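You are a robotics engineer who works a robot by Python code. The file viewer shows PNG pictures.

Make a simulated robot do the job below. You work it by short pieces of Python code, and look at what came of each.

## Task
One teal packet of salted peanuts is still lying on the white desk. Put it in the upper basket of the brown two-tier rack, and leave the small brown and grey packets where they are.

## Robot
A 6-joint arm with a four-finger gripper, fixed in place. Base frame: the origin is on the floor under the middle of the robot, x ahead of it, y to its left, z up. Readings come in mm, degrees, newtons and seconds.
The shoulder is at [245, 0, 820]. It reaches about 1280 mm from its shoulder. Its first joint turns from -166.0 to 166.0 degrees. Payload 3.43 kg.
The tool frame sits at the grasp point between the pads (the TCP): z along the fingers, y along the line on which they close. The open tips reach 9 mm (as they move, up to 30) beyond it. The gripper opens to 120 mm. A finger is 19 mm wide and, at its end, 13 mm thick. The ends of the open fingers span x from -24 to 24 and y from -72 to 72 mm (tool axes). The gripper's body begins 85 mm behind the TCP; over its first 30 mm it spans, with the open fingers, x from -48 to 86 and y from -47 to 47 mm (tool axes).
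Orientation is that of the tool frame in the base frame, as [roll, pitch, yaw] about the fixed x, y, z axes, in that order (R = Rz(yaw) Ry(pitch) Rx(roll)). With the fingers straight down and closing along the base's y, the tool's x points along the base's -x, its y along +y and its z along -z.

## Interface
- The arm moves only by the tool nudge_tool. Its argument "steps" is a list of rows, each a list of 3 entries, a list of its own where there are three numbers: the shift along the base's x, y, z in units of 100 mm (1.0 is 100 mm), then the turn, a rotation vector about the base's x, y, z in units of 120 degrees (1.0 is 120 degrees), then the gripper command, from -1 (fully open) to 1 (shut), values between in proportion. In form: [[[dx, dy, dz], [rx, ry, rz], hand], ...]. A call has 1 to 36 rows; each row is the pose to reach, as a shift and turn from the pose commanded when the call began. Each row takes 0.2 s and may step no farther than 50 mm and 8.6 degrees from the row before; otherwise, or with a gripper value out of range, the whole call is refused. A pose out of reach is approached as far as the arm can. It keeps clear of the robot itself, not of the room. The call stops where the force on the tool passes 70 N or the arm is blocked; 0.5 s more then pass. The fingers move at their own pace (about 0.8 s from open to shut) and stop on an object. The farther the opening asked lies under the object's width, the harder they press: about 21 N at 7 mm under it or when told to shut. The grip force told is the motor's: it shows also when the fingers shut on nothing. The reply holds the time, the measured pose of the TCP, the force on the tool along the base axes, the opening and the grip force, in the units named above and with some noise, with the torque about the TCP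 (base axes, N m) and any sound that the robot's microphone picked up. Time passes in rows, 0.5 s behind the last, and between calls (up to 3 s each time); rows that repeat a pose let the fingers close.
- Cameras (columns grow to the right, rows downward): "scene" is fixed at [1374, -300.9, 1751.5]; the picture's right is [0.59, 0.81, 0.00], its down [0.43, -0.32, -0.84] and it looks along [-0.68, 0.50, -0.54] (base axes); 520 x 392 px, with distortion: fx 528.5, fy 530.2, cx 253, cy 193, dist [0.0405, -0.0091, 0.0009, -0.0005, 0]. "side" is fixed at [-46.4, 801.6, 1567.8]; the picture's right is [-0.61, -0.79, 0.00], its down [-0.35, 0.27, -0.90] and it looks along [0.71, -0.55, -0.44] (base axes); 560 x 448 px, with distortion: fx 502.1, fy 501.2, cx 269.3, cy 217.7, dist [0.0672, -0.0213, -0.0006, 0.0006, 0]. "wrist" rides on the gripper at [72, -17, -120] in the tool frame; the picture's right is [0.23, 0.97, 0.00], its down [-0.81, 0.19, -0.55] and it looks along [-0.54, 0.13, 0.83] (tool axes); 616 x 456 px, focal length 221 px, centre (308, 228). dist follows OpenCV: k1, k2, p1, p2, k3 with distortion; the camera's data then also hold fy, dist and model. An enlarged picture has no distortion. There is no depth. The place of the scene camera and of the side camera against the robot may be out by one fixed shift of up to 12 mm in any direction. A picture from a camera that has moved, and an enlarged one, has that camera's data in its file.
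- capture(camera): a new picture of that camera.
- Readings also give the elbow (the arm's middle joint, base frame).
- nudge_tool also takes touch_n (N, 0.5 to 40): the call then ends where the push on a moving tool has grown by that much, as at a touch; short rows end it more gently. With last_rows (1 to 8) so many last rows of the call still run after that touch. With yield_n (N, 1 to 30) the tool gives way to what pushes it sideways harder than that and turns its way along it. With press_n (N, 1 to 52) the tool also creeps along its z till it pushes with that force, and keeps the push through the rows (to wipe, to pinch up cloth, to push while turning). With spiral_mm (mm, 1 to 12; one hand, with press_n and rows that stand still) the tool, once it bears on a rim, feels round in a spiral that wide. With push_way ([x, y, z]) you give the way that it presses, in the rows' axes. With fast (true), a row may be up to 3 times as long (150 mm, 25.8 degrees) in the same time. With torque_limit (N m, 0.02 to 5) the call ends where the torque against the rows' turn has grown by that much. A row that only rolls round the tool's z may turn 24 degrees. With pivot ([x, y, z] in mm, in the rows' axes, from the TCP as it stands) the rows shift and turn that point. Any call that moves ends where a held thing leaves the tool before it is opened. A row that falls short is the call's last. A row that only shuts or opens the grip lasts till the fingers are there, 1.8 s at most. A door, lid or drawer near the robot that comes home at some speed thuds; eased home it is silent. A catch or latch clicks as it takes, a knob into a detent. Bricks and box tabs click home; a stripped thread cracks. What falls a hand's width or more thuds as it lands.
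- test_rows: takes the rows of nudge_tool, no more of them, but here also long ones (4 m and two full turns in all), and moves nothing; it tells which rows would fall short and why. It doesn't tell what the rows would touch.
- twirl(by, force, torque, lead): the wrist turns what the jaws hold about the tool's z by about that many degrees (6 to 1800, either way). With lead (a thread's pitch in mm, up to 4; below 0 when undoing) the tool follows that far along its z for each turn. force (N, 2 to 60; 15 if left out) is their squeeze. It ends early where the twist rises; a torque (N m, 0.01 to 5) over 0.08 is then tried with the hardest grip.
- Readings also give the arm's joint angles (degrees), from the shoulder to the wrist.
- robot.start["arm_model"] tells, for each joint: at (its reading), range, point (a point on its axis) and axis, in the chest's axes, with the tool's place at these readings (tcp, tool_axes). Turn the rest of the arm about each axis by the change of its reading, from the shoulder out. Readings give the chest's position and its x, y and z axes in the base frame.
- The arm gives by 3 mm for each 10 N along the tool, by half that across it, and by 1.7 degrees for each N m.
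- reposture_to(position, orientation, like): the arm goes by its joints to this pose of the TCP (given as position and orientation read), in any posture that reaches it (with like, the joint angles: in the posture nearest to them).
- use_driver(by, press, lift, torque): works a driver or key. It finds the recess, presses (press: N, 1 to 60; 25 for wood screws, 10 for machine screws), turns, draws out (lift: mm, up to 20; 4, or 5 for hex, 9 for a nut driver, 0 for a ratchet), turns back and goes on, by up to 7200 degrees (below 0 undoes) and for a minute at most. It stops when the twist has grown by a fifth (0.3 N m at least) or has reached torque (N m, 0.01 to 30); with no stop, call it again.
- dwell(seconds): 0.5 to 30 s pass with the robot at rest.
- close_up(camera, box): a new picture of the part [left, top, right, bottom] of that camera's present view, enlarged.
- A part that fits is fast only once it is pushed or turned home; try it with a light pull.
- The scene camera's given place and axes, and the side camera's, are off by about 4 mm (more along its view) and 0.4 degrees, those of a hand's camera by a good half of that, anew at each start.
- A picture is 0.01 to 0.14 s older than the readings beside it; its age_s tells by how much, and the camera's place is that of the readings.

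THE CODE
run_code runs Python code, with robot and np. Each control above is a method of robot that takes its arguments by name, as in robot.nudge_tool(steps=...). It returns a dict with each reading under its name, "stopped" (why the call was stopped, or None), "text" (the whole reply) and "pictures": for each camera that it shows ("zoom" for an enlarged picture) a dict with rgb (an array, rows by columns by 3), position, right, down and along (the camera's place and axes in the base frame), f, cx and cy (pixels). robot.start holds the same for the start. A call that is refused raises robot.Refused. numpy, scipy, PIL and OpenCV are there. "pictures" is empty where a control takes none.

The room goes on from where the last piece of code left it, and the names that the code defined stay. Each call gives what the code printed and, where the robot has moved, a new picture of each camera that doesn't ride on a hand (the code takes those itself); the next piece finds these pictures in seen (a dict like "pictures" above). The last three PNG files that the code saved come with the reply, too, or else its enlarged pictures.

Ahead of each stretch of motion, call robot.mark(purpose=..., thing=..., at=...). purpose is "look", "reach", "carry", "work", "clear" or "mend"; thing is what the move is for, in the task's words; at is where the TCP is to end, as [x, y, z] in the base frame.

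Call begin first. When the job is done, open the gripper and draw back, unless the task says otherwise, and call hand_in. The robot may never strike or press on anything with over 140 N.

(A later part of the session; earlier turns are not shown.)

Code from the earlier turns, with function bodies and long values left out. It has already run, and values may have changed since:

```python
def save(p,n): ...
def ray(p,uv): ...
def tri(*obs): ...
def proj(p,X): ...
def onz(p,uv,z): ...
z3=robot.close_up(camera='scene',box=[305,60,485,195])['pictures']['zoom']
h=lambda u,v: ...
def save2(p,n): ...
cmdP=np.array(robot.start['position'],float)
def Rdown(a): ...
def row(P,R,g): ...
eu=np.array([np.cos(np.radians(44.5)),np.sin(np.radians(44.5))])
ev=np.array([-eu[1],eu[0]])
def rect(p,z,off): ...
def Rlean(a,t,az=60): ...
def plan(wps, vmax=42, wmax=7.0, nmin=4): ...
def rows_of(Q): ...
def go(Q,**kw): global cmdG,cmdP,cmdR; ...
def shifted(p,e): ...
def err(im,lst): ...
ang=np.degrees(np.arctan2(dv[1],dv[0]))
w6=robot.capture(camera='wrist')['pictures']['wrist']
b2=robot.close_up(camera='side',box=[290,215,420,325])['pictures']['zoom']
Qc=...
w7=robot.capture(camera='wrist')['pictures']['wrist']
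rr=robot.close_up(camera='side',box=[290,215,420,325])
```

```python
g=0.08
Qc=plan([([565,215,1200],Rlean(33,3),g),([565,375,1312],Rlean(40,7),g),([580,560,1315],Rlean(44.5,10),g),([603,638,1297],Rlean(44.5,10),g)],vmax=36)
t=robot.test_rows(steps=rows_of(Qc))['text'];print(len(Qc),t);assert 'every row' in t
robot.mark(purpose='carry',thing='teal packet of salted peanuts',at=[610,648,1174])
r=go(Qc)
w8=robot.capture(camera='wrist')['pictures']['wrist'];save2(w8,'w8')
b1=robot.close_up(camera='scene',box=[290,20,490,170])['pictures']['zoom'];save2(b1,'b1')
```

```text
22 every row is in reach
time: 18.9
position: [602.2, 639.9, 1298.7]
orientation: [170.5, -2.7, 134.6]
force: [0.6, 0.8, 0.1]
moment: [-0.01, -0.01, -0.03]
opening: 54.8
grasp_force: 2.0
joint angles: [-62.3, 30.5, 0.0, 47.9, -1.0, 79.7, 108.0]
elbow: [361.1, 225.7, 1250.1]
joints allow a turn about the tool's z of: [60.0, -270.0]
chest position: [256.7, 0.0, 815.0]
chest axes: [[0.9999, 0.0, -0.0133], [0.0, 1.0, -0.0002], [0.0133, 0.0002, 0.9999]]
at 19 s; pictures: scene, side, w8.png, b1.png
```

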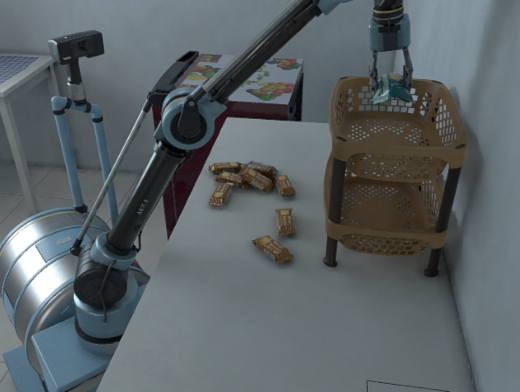

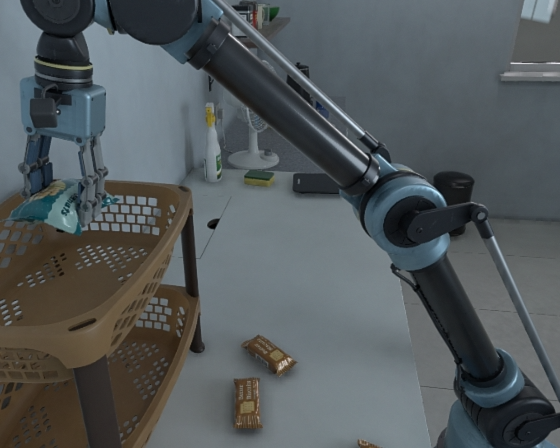

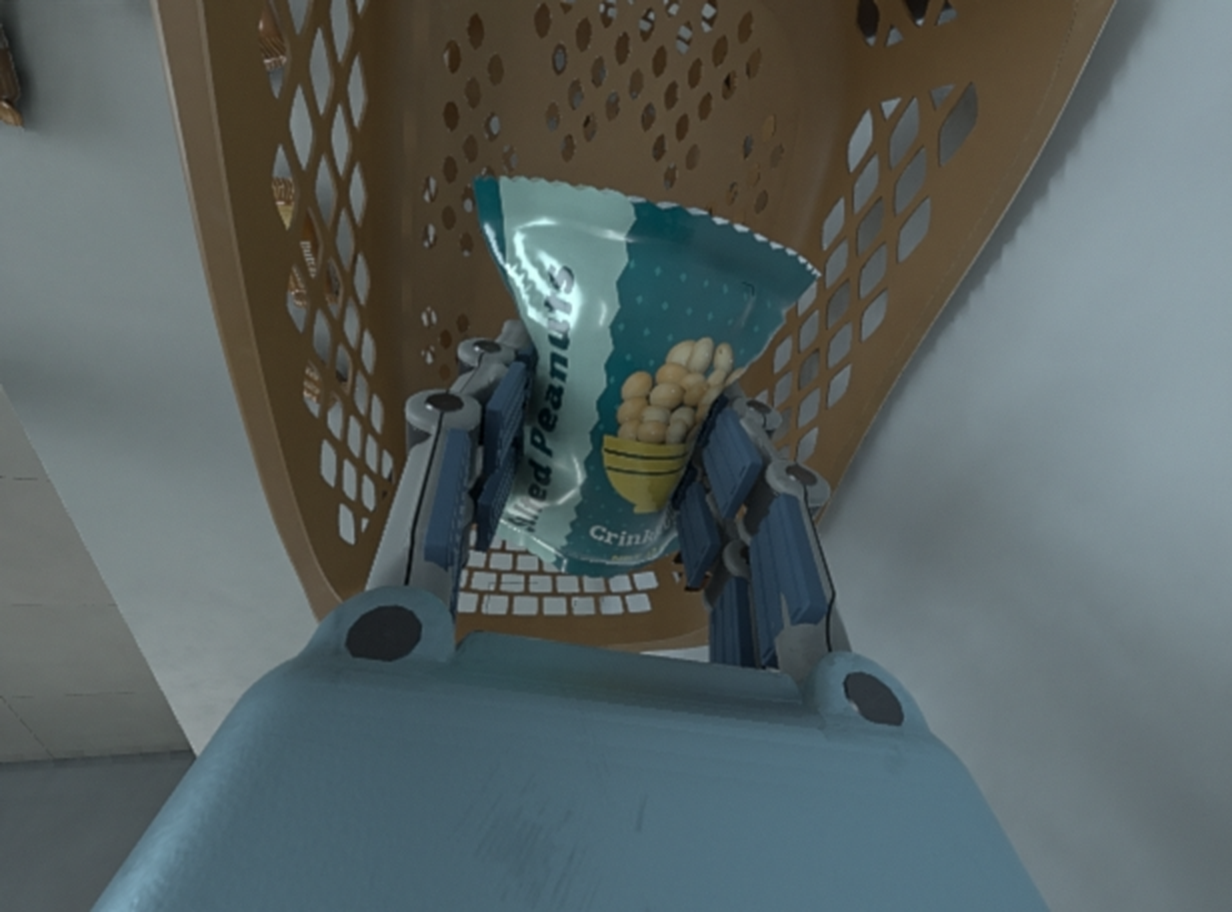

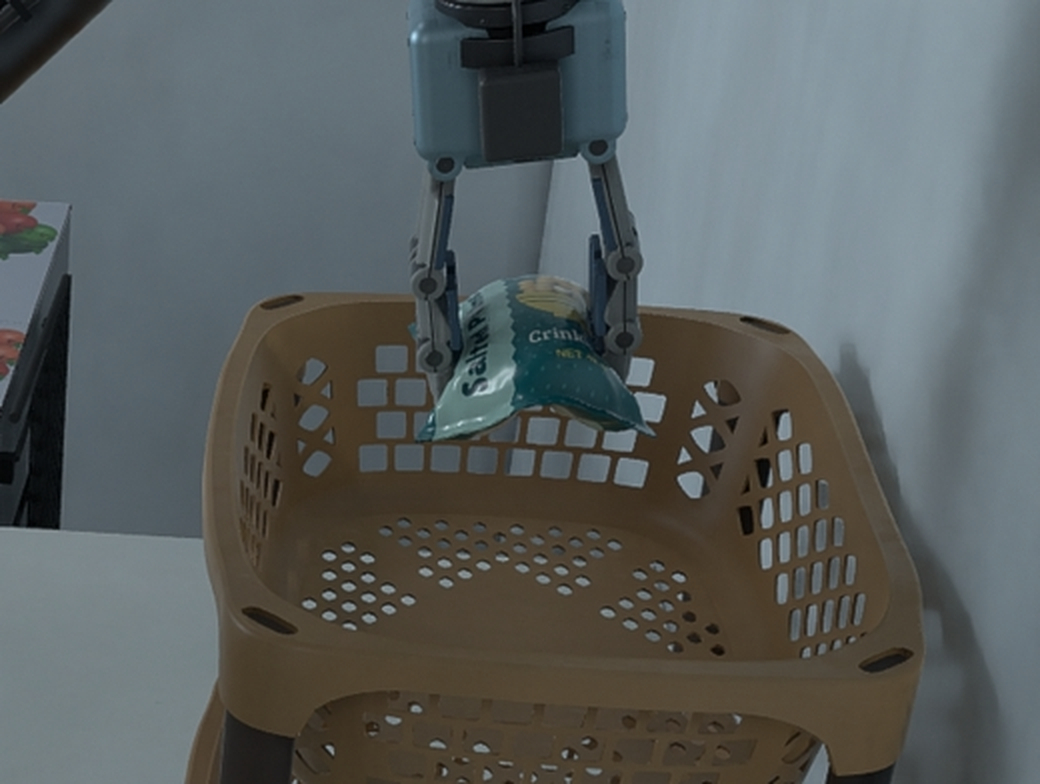

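```python
T=np.array([612,650.])
for uv in [(205,70),(235,250),(290,480),(1078,10),(1000,215),(885,395),(560,640)]:
    X=onz(w8,h(*uv),1241);print(uv,((X[:2]-T)@eu).round(),((X[:2]-T)@ev).round())
e1=np.array([9.3,13.1,-2.2])
for a,b in [((408,416),(568,148)),((540,424),(670,176))]:
    print(tri((shifted(z3,e1),h(*a)),(w8,h(*b))))
Qd=plan([([609,647,1235],Rlean(44.5,6),g),([612,650,1178],Rlean(44.5,2),g)],vmax=28)
print(len(Qd),robot.test_rows(steps=rows_of(Qd))['text'])
```

```text
(205, 70) -138.0 69.0
(235, 250) -139.0 22.0
(290, 480) -135.0 -70.0
(1078, 10) 122.0 152.0
(1000, 215) 139.0 94.0
(885, 395) 134.0 11.0
(560, 640) 1.0 -182.0
(array([ 536.8,  687.6, 1140.2]), [3.5, 3.5])
(array([ 577.3,  728.7, 1139.3]), [4.3, 4.3])
8 every row is in reach
at 19 s; pictures: scene, side
```

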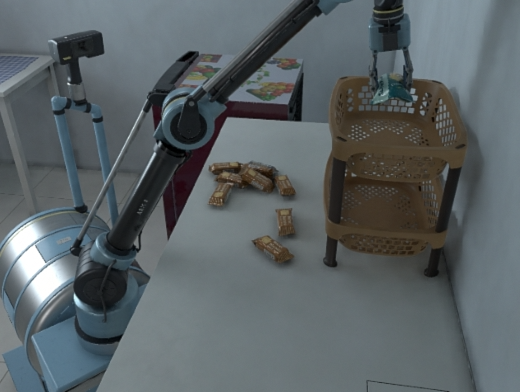

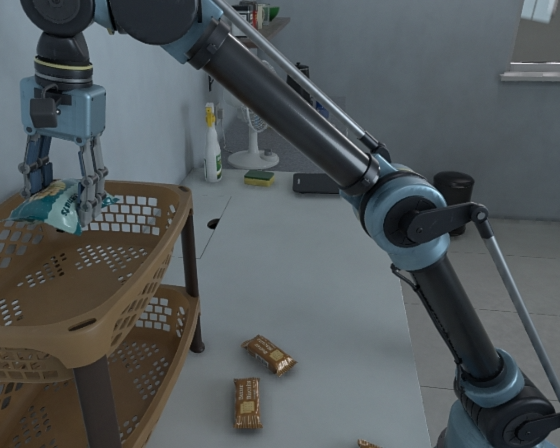

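```python
Qd=plan([([609,647,1235],Rlean(44.5,6),g),([612,648,1173],Rlean(44.5,1),g)],vmax=26)
t=robot.test_rows(steps=rows_of(Qd))['text'];assert 'every row' in t,t
robot.mark(purpose='carry',thing='teal packet of salted peanuts',at=[611,649,1174])
r=go(Qd)
w9=robot.capture(camera='wrist')['pictures']['wrist'];save2(w9,'w9')
b2=robot.close_up(camera='side',box=[0,170,220,346])['pictures']['zoom'];save2(b2,'b2')
```

```text
time: 20.9
position: [610.4, 648.2, 1173.7]
orientation: [178.8, -0.2, 134.5]
force: [0.2, -0.1, -0.3]
moment: [0.0, 0.0, 0.02]
opening: 54.8
grasp_force: 1.9
joint angles: [-61.9, 25.9, 0.0, 69.2, -0.8, 88.5, 107.4]
elbow: [346.7, 190.7, 1266.6]
joints allow a turn about the tool's z of: [60.0, -270.0]
chest position: [256.7, -0.1, 815.0]
chest axes: [[0.9999, 0.0, -0.0133], [0.0, 1.0, -0.0001], [0.0133, 0.0001, 0.9999]]
at 21 s; pictures: scene, side, w9.png, b2.png
```

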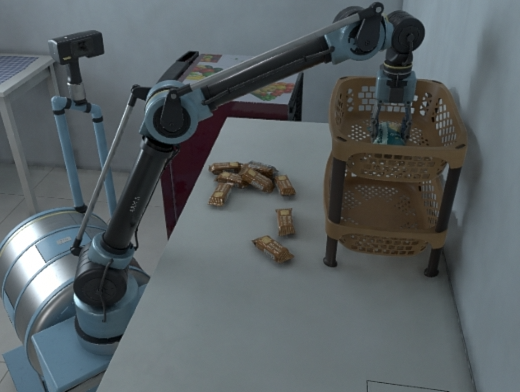

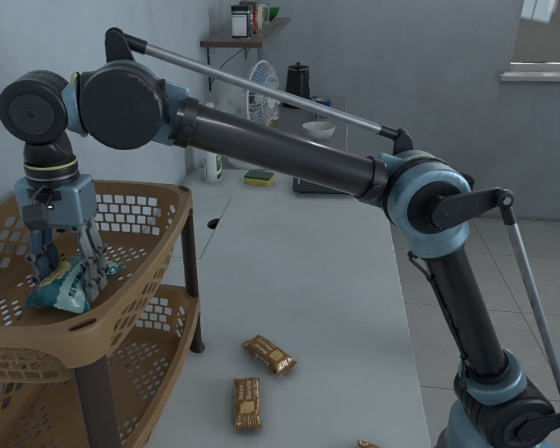

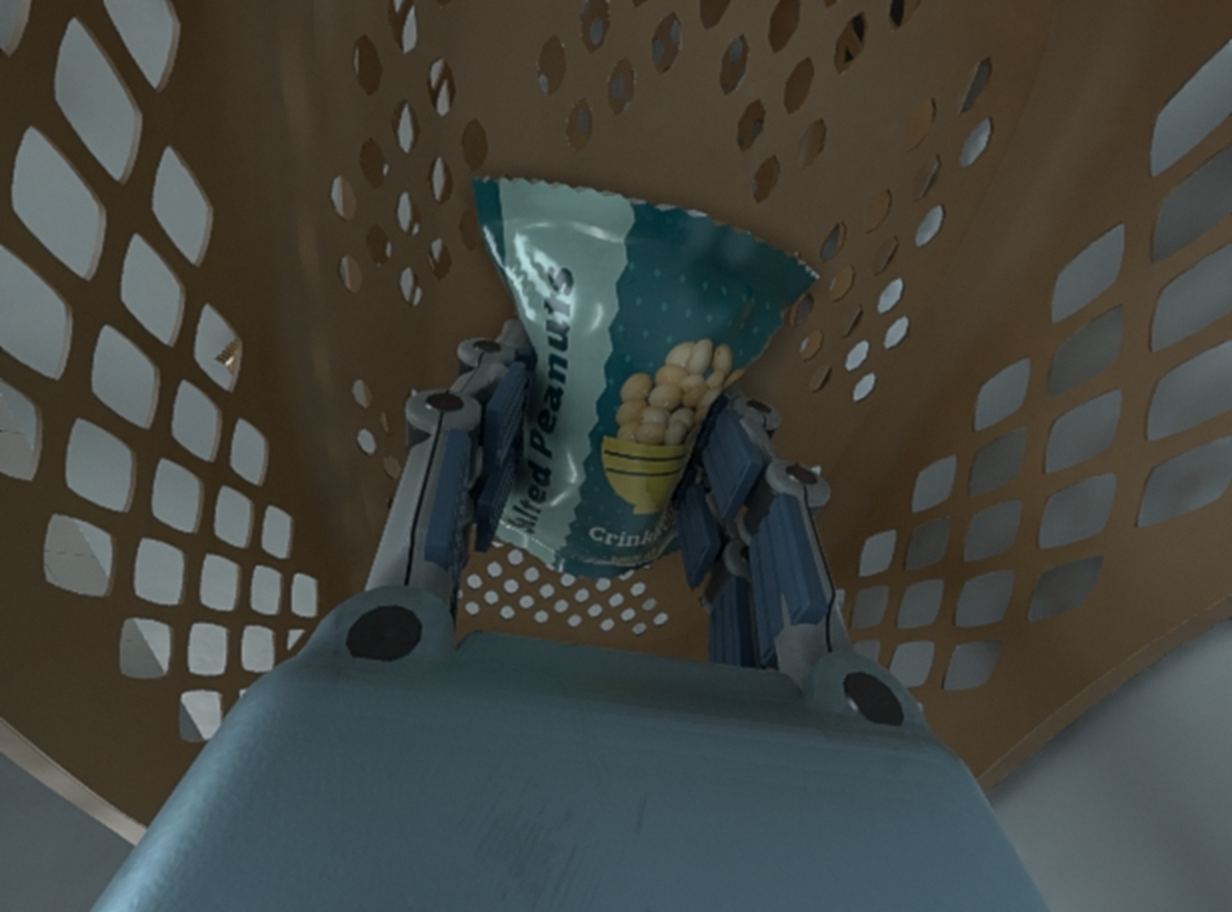

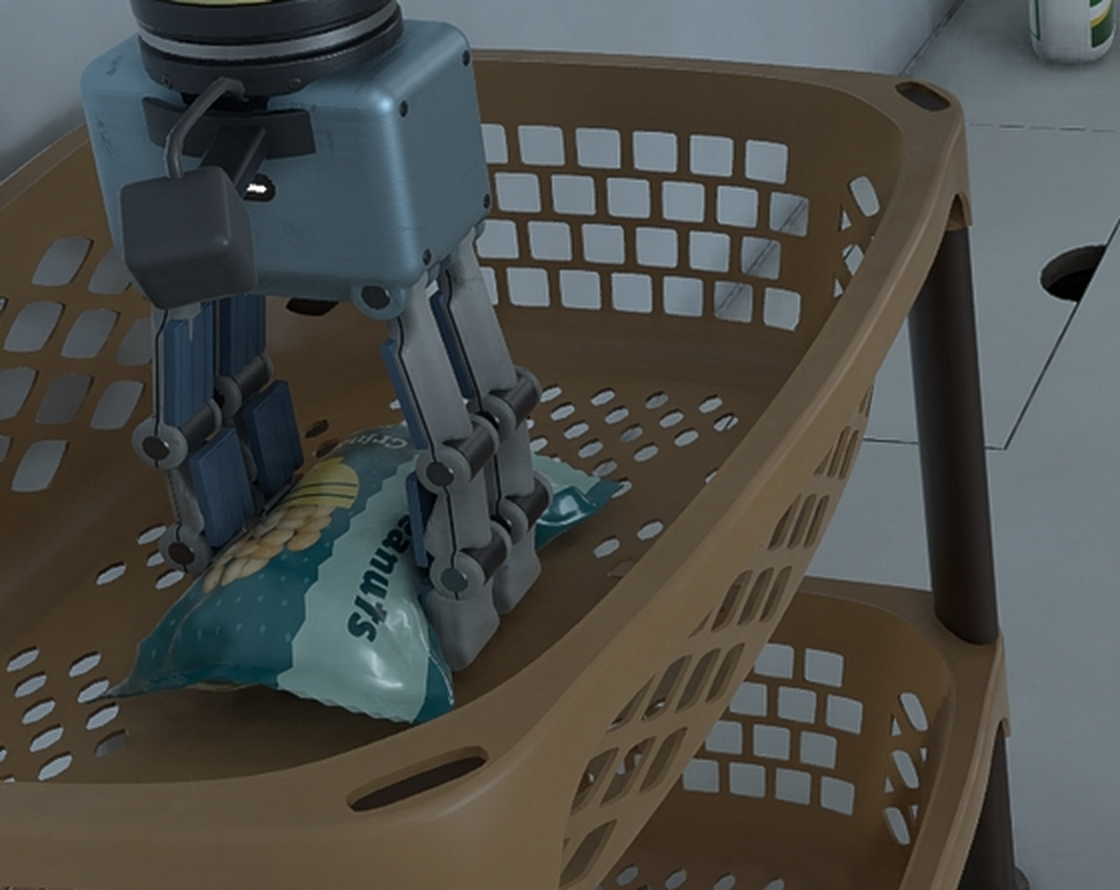

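```python
go_=-0.9
Qo=np.array([np.r_[cmdP,0,0,0,go_]])
Qu=plan([([609,645,1235],Rlean(44.5,5),go_),([598,630,1298],Rlean(44.5,10),go_),([560,560,1335],Rlean(44.5,10),go_),([490,420,1345],Rlean(44.5,6),go_)],vmax=38)
Q=np.vstack([Qo,Qu])
t=robot.test_rows(steps=rows_of(Q))['text'];assert 'every row' in t,t
robot.mark(purpose='clear',thing='teal packet of salted peanuts',at=[490,420,1345])
r=go(Q)
b1=robot.close_up(camera='scene',box=[190,50,490,290])['pictures']['zoom'];save2(b1,'b1')
b2=robot.close_up(camera='side',box=[0,170,220,346])['pictures']['zoom'];save2(b2,'b2')
```

```text
time: 25.5
position: [487.8, 422.0, 1346.0]
orientation: [173.9, -1.6, 134.6]
force: [0.5, -1.2, 0.7]
moment: [0.01, 0.0, 0.02]
opening: 114.4
grasp_force: 0.1
joint angles: [-62.5, 0.7, 0.0, 51.3, -1.0, 83.5, 108.0]
elbow: [247.4, 3.6, 1317.1]
joints allow a turn about the tool's z of: [60.0, -270.0]
chest position: [256.6, -0.1, 815.0]
chest axes: [[0.9999, 0.0, -0.0133], [0.0, 1.0, -0.0001], [0.0133, 0.0001, 0.9999]]
at 26 s; pictures: scene, side, b1.png, b2.png
```

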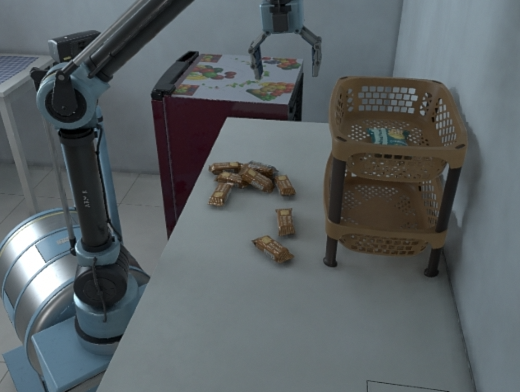

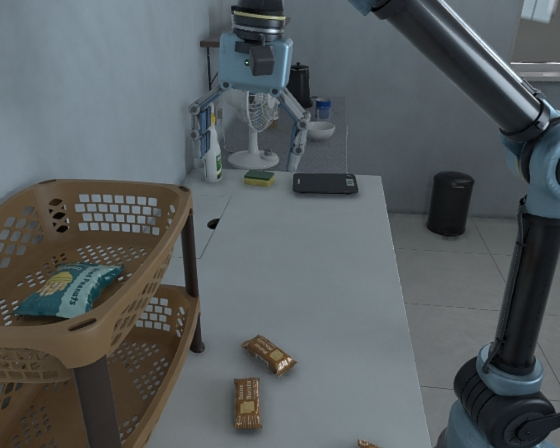

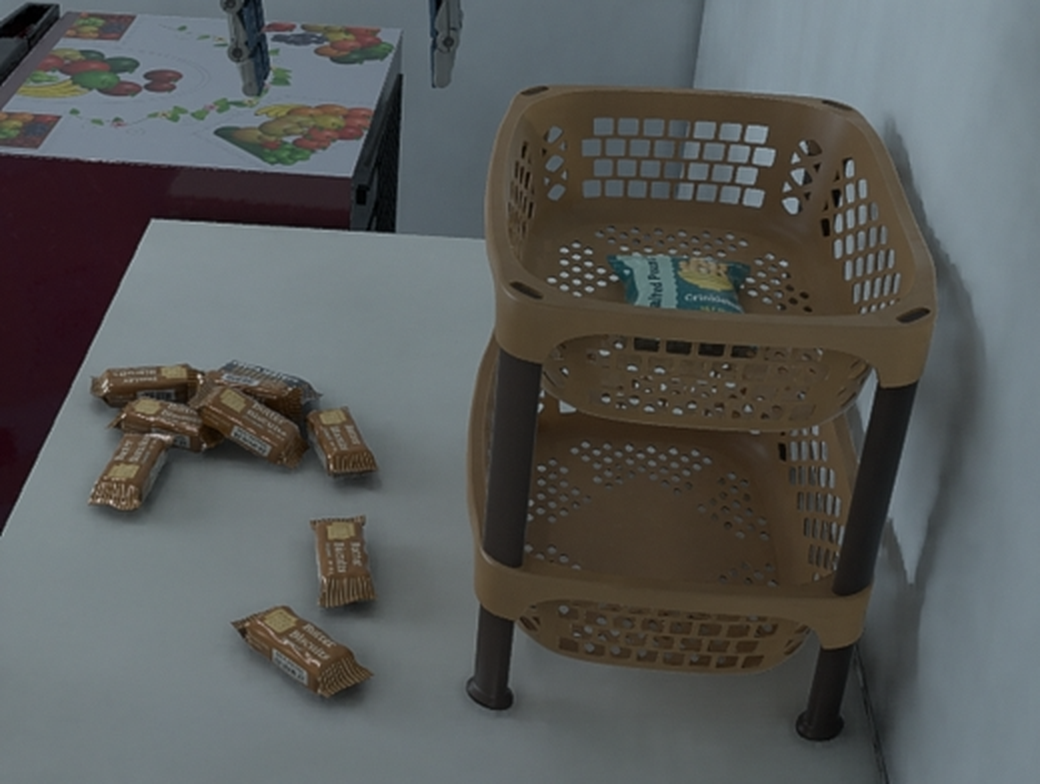

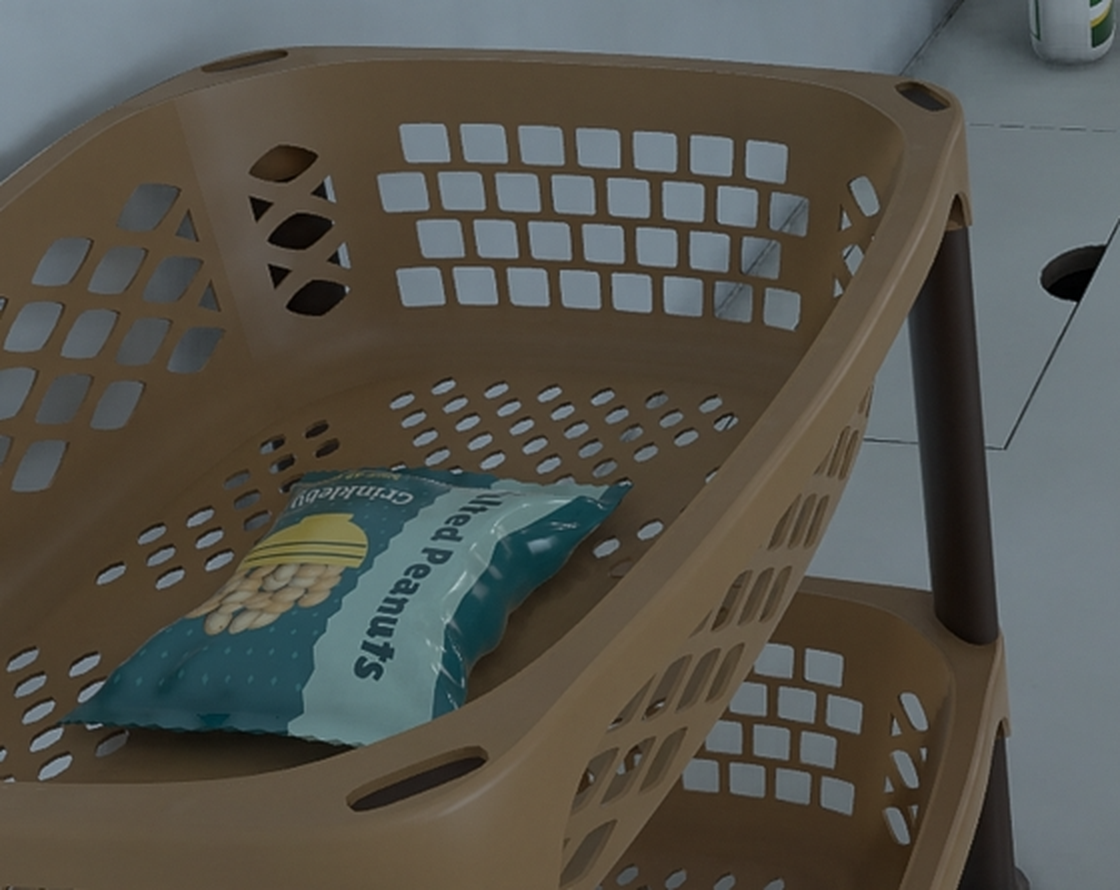

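Request:
hand_in()

```text
Handed in.
```

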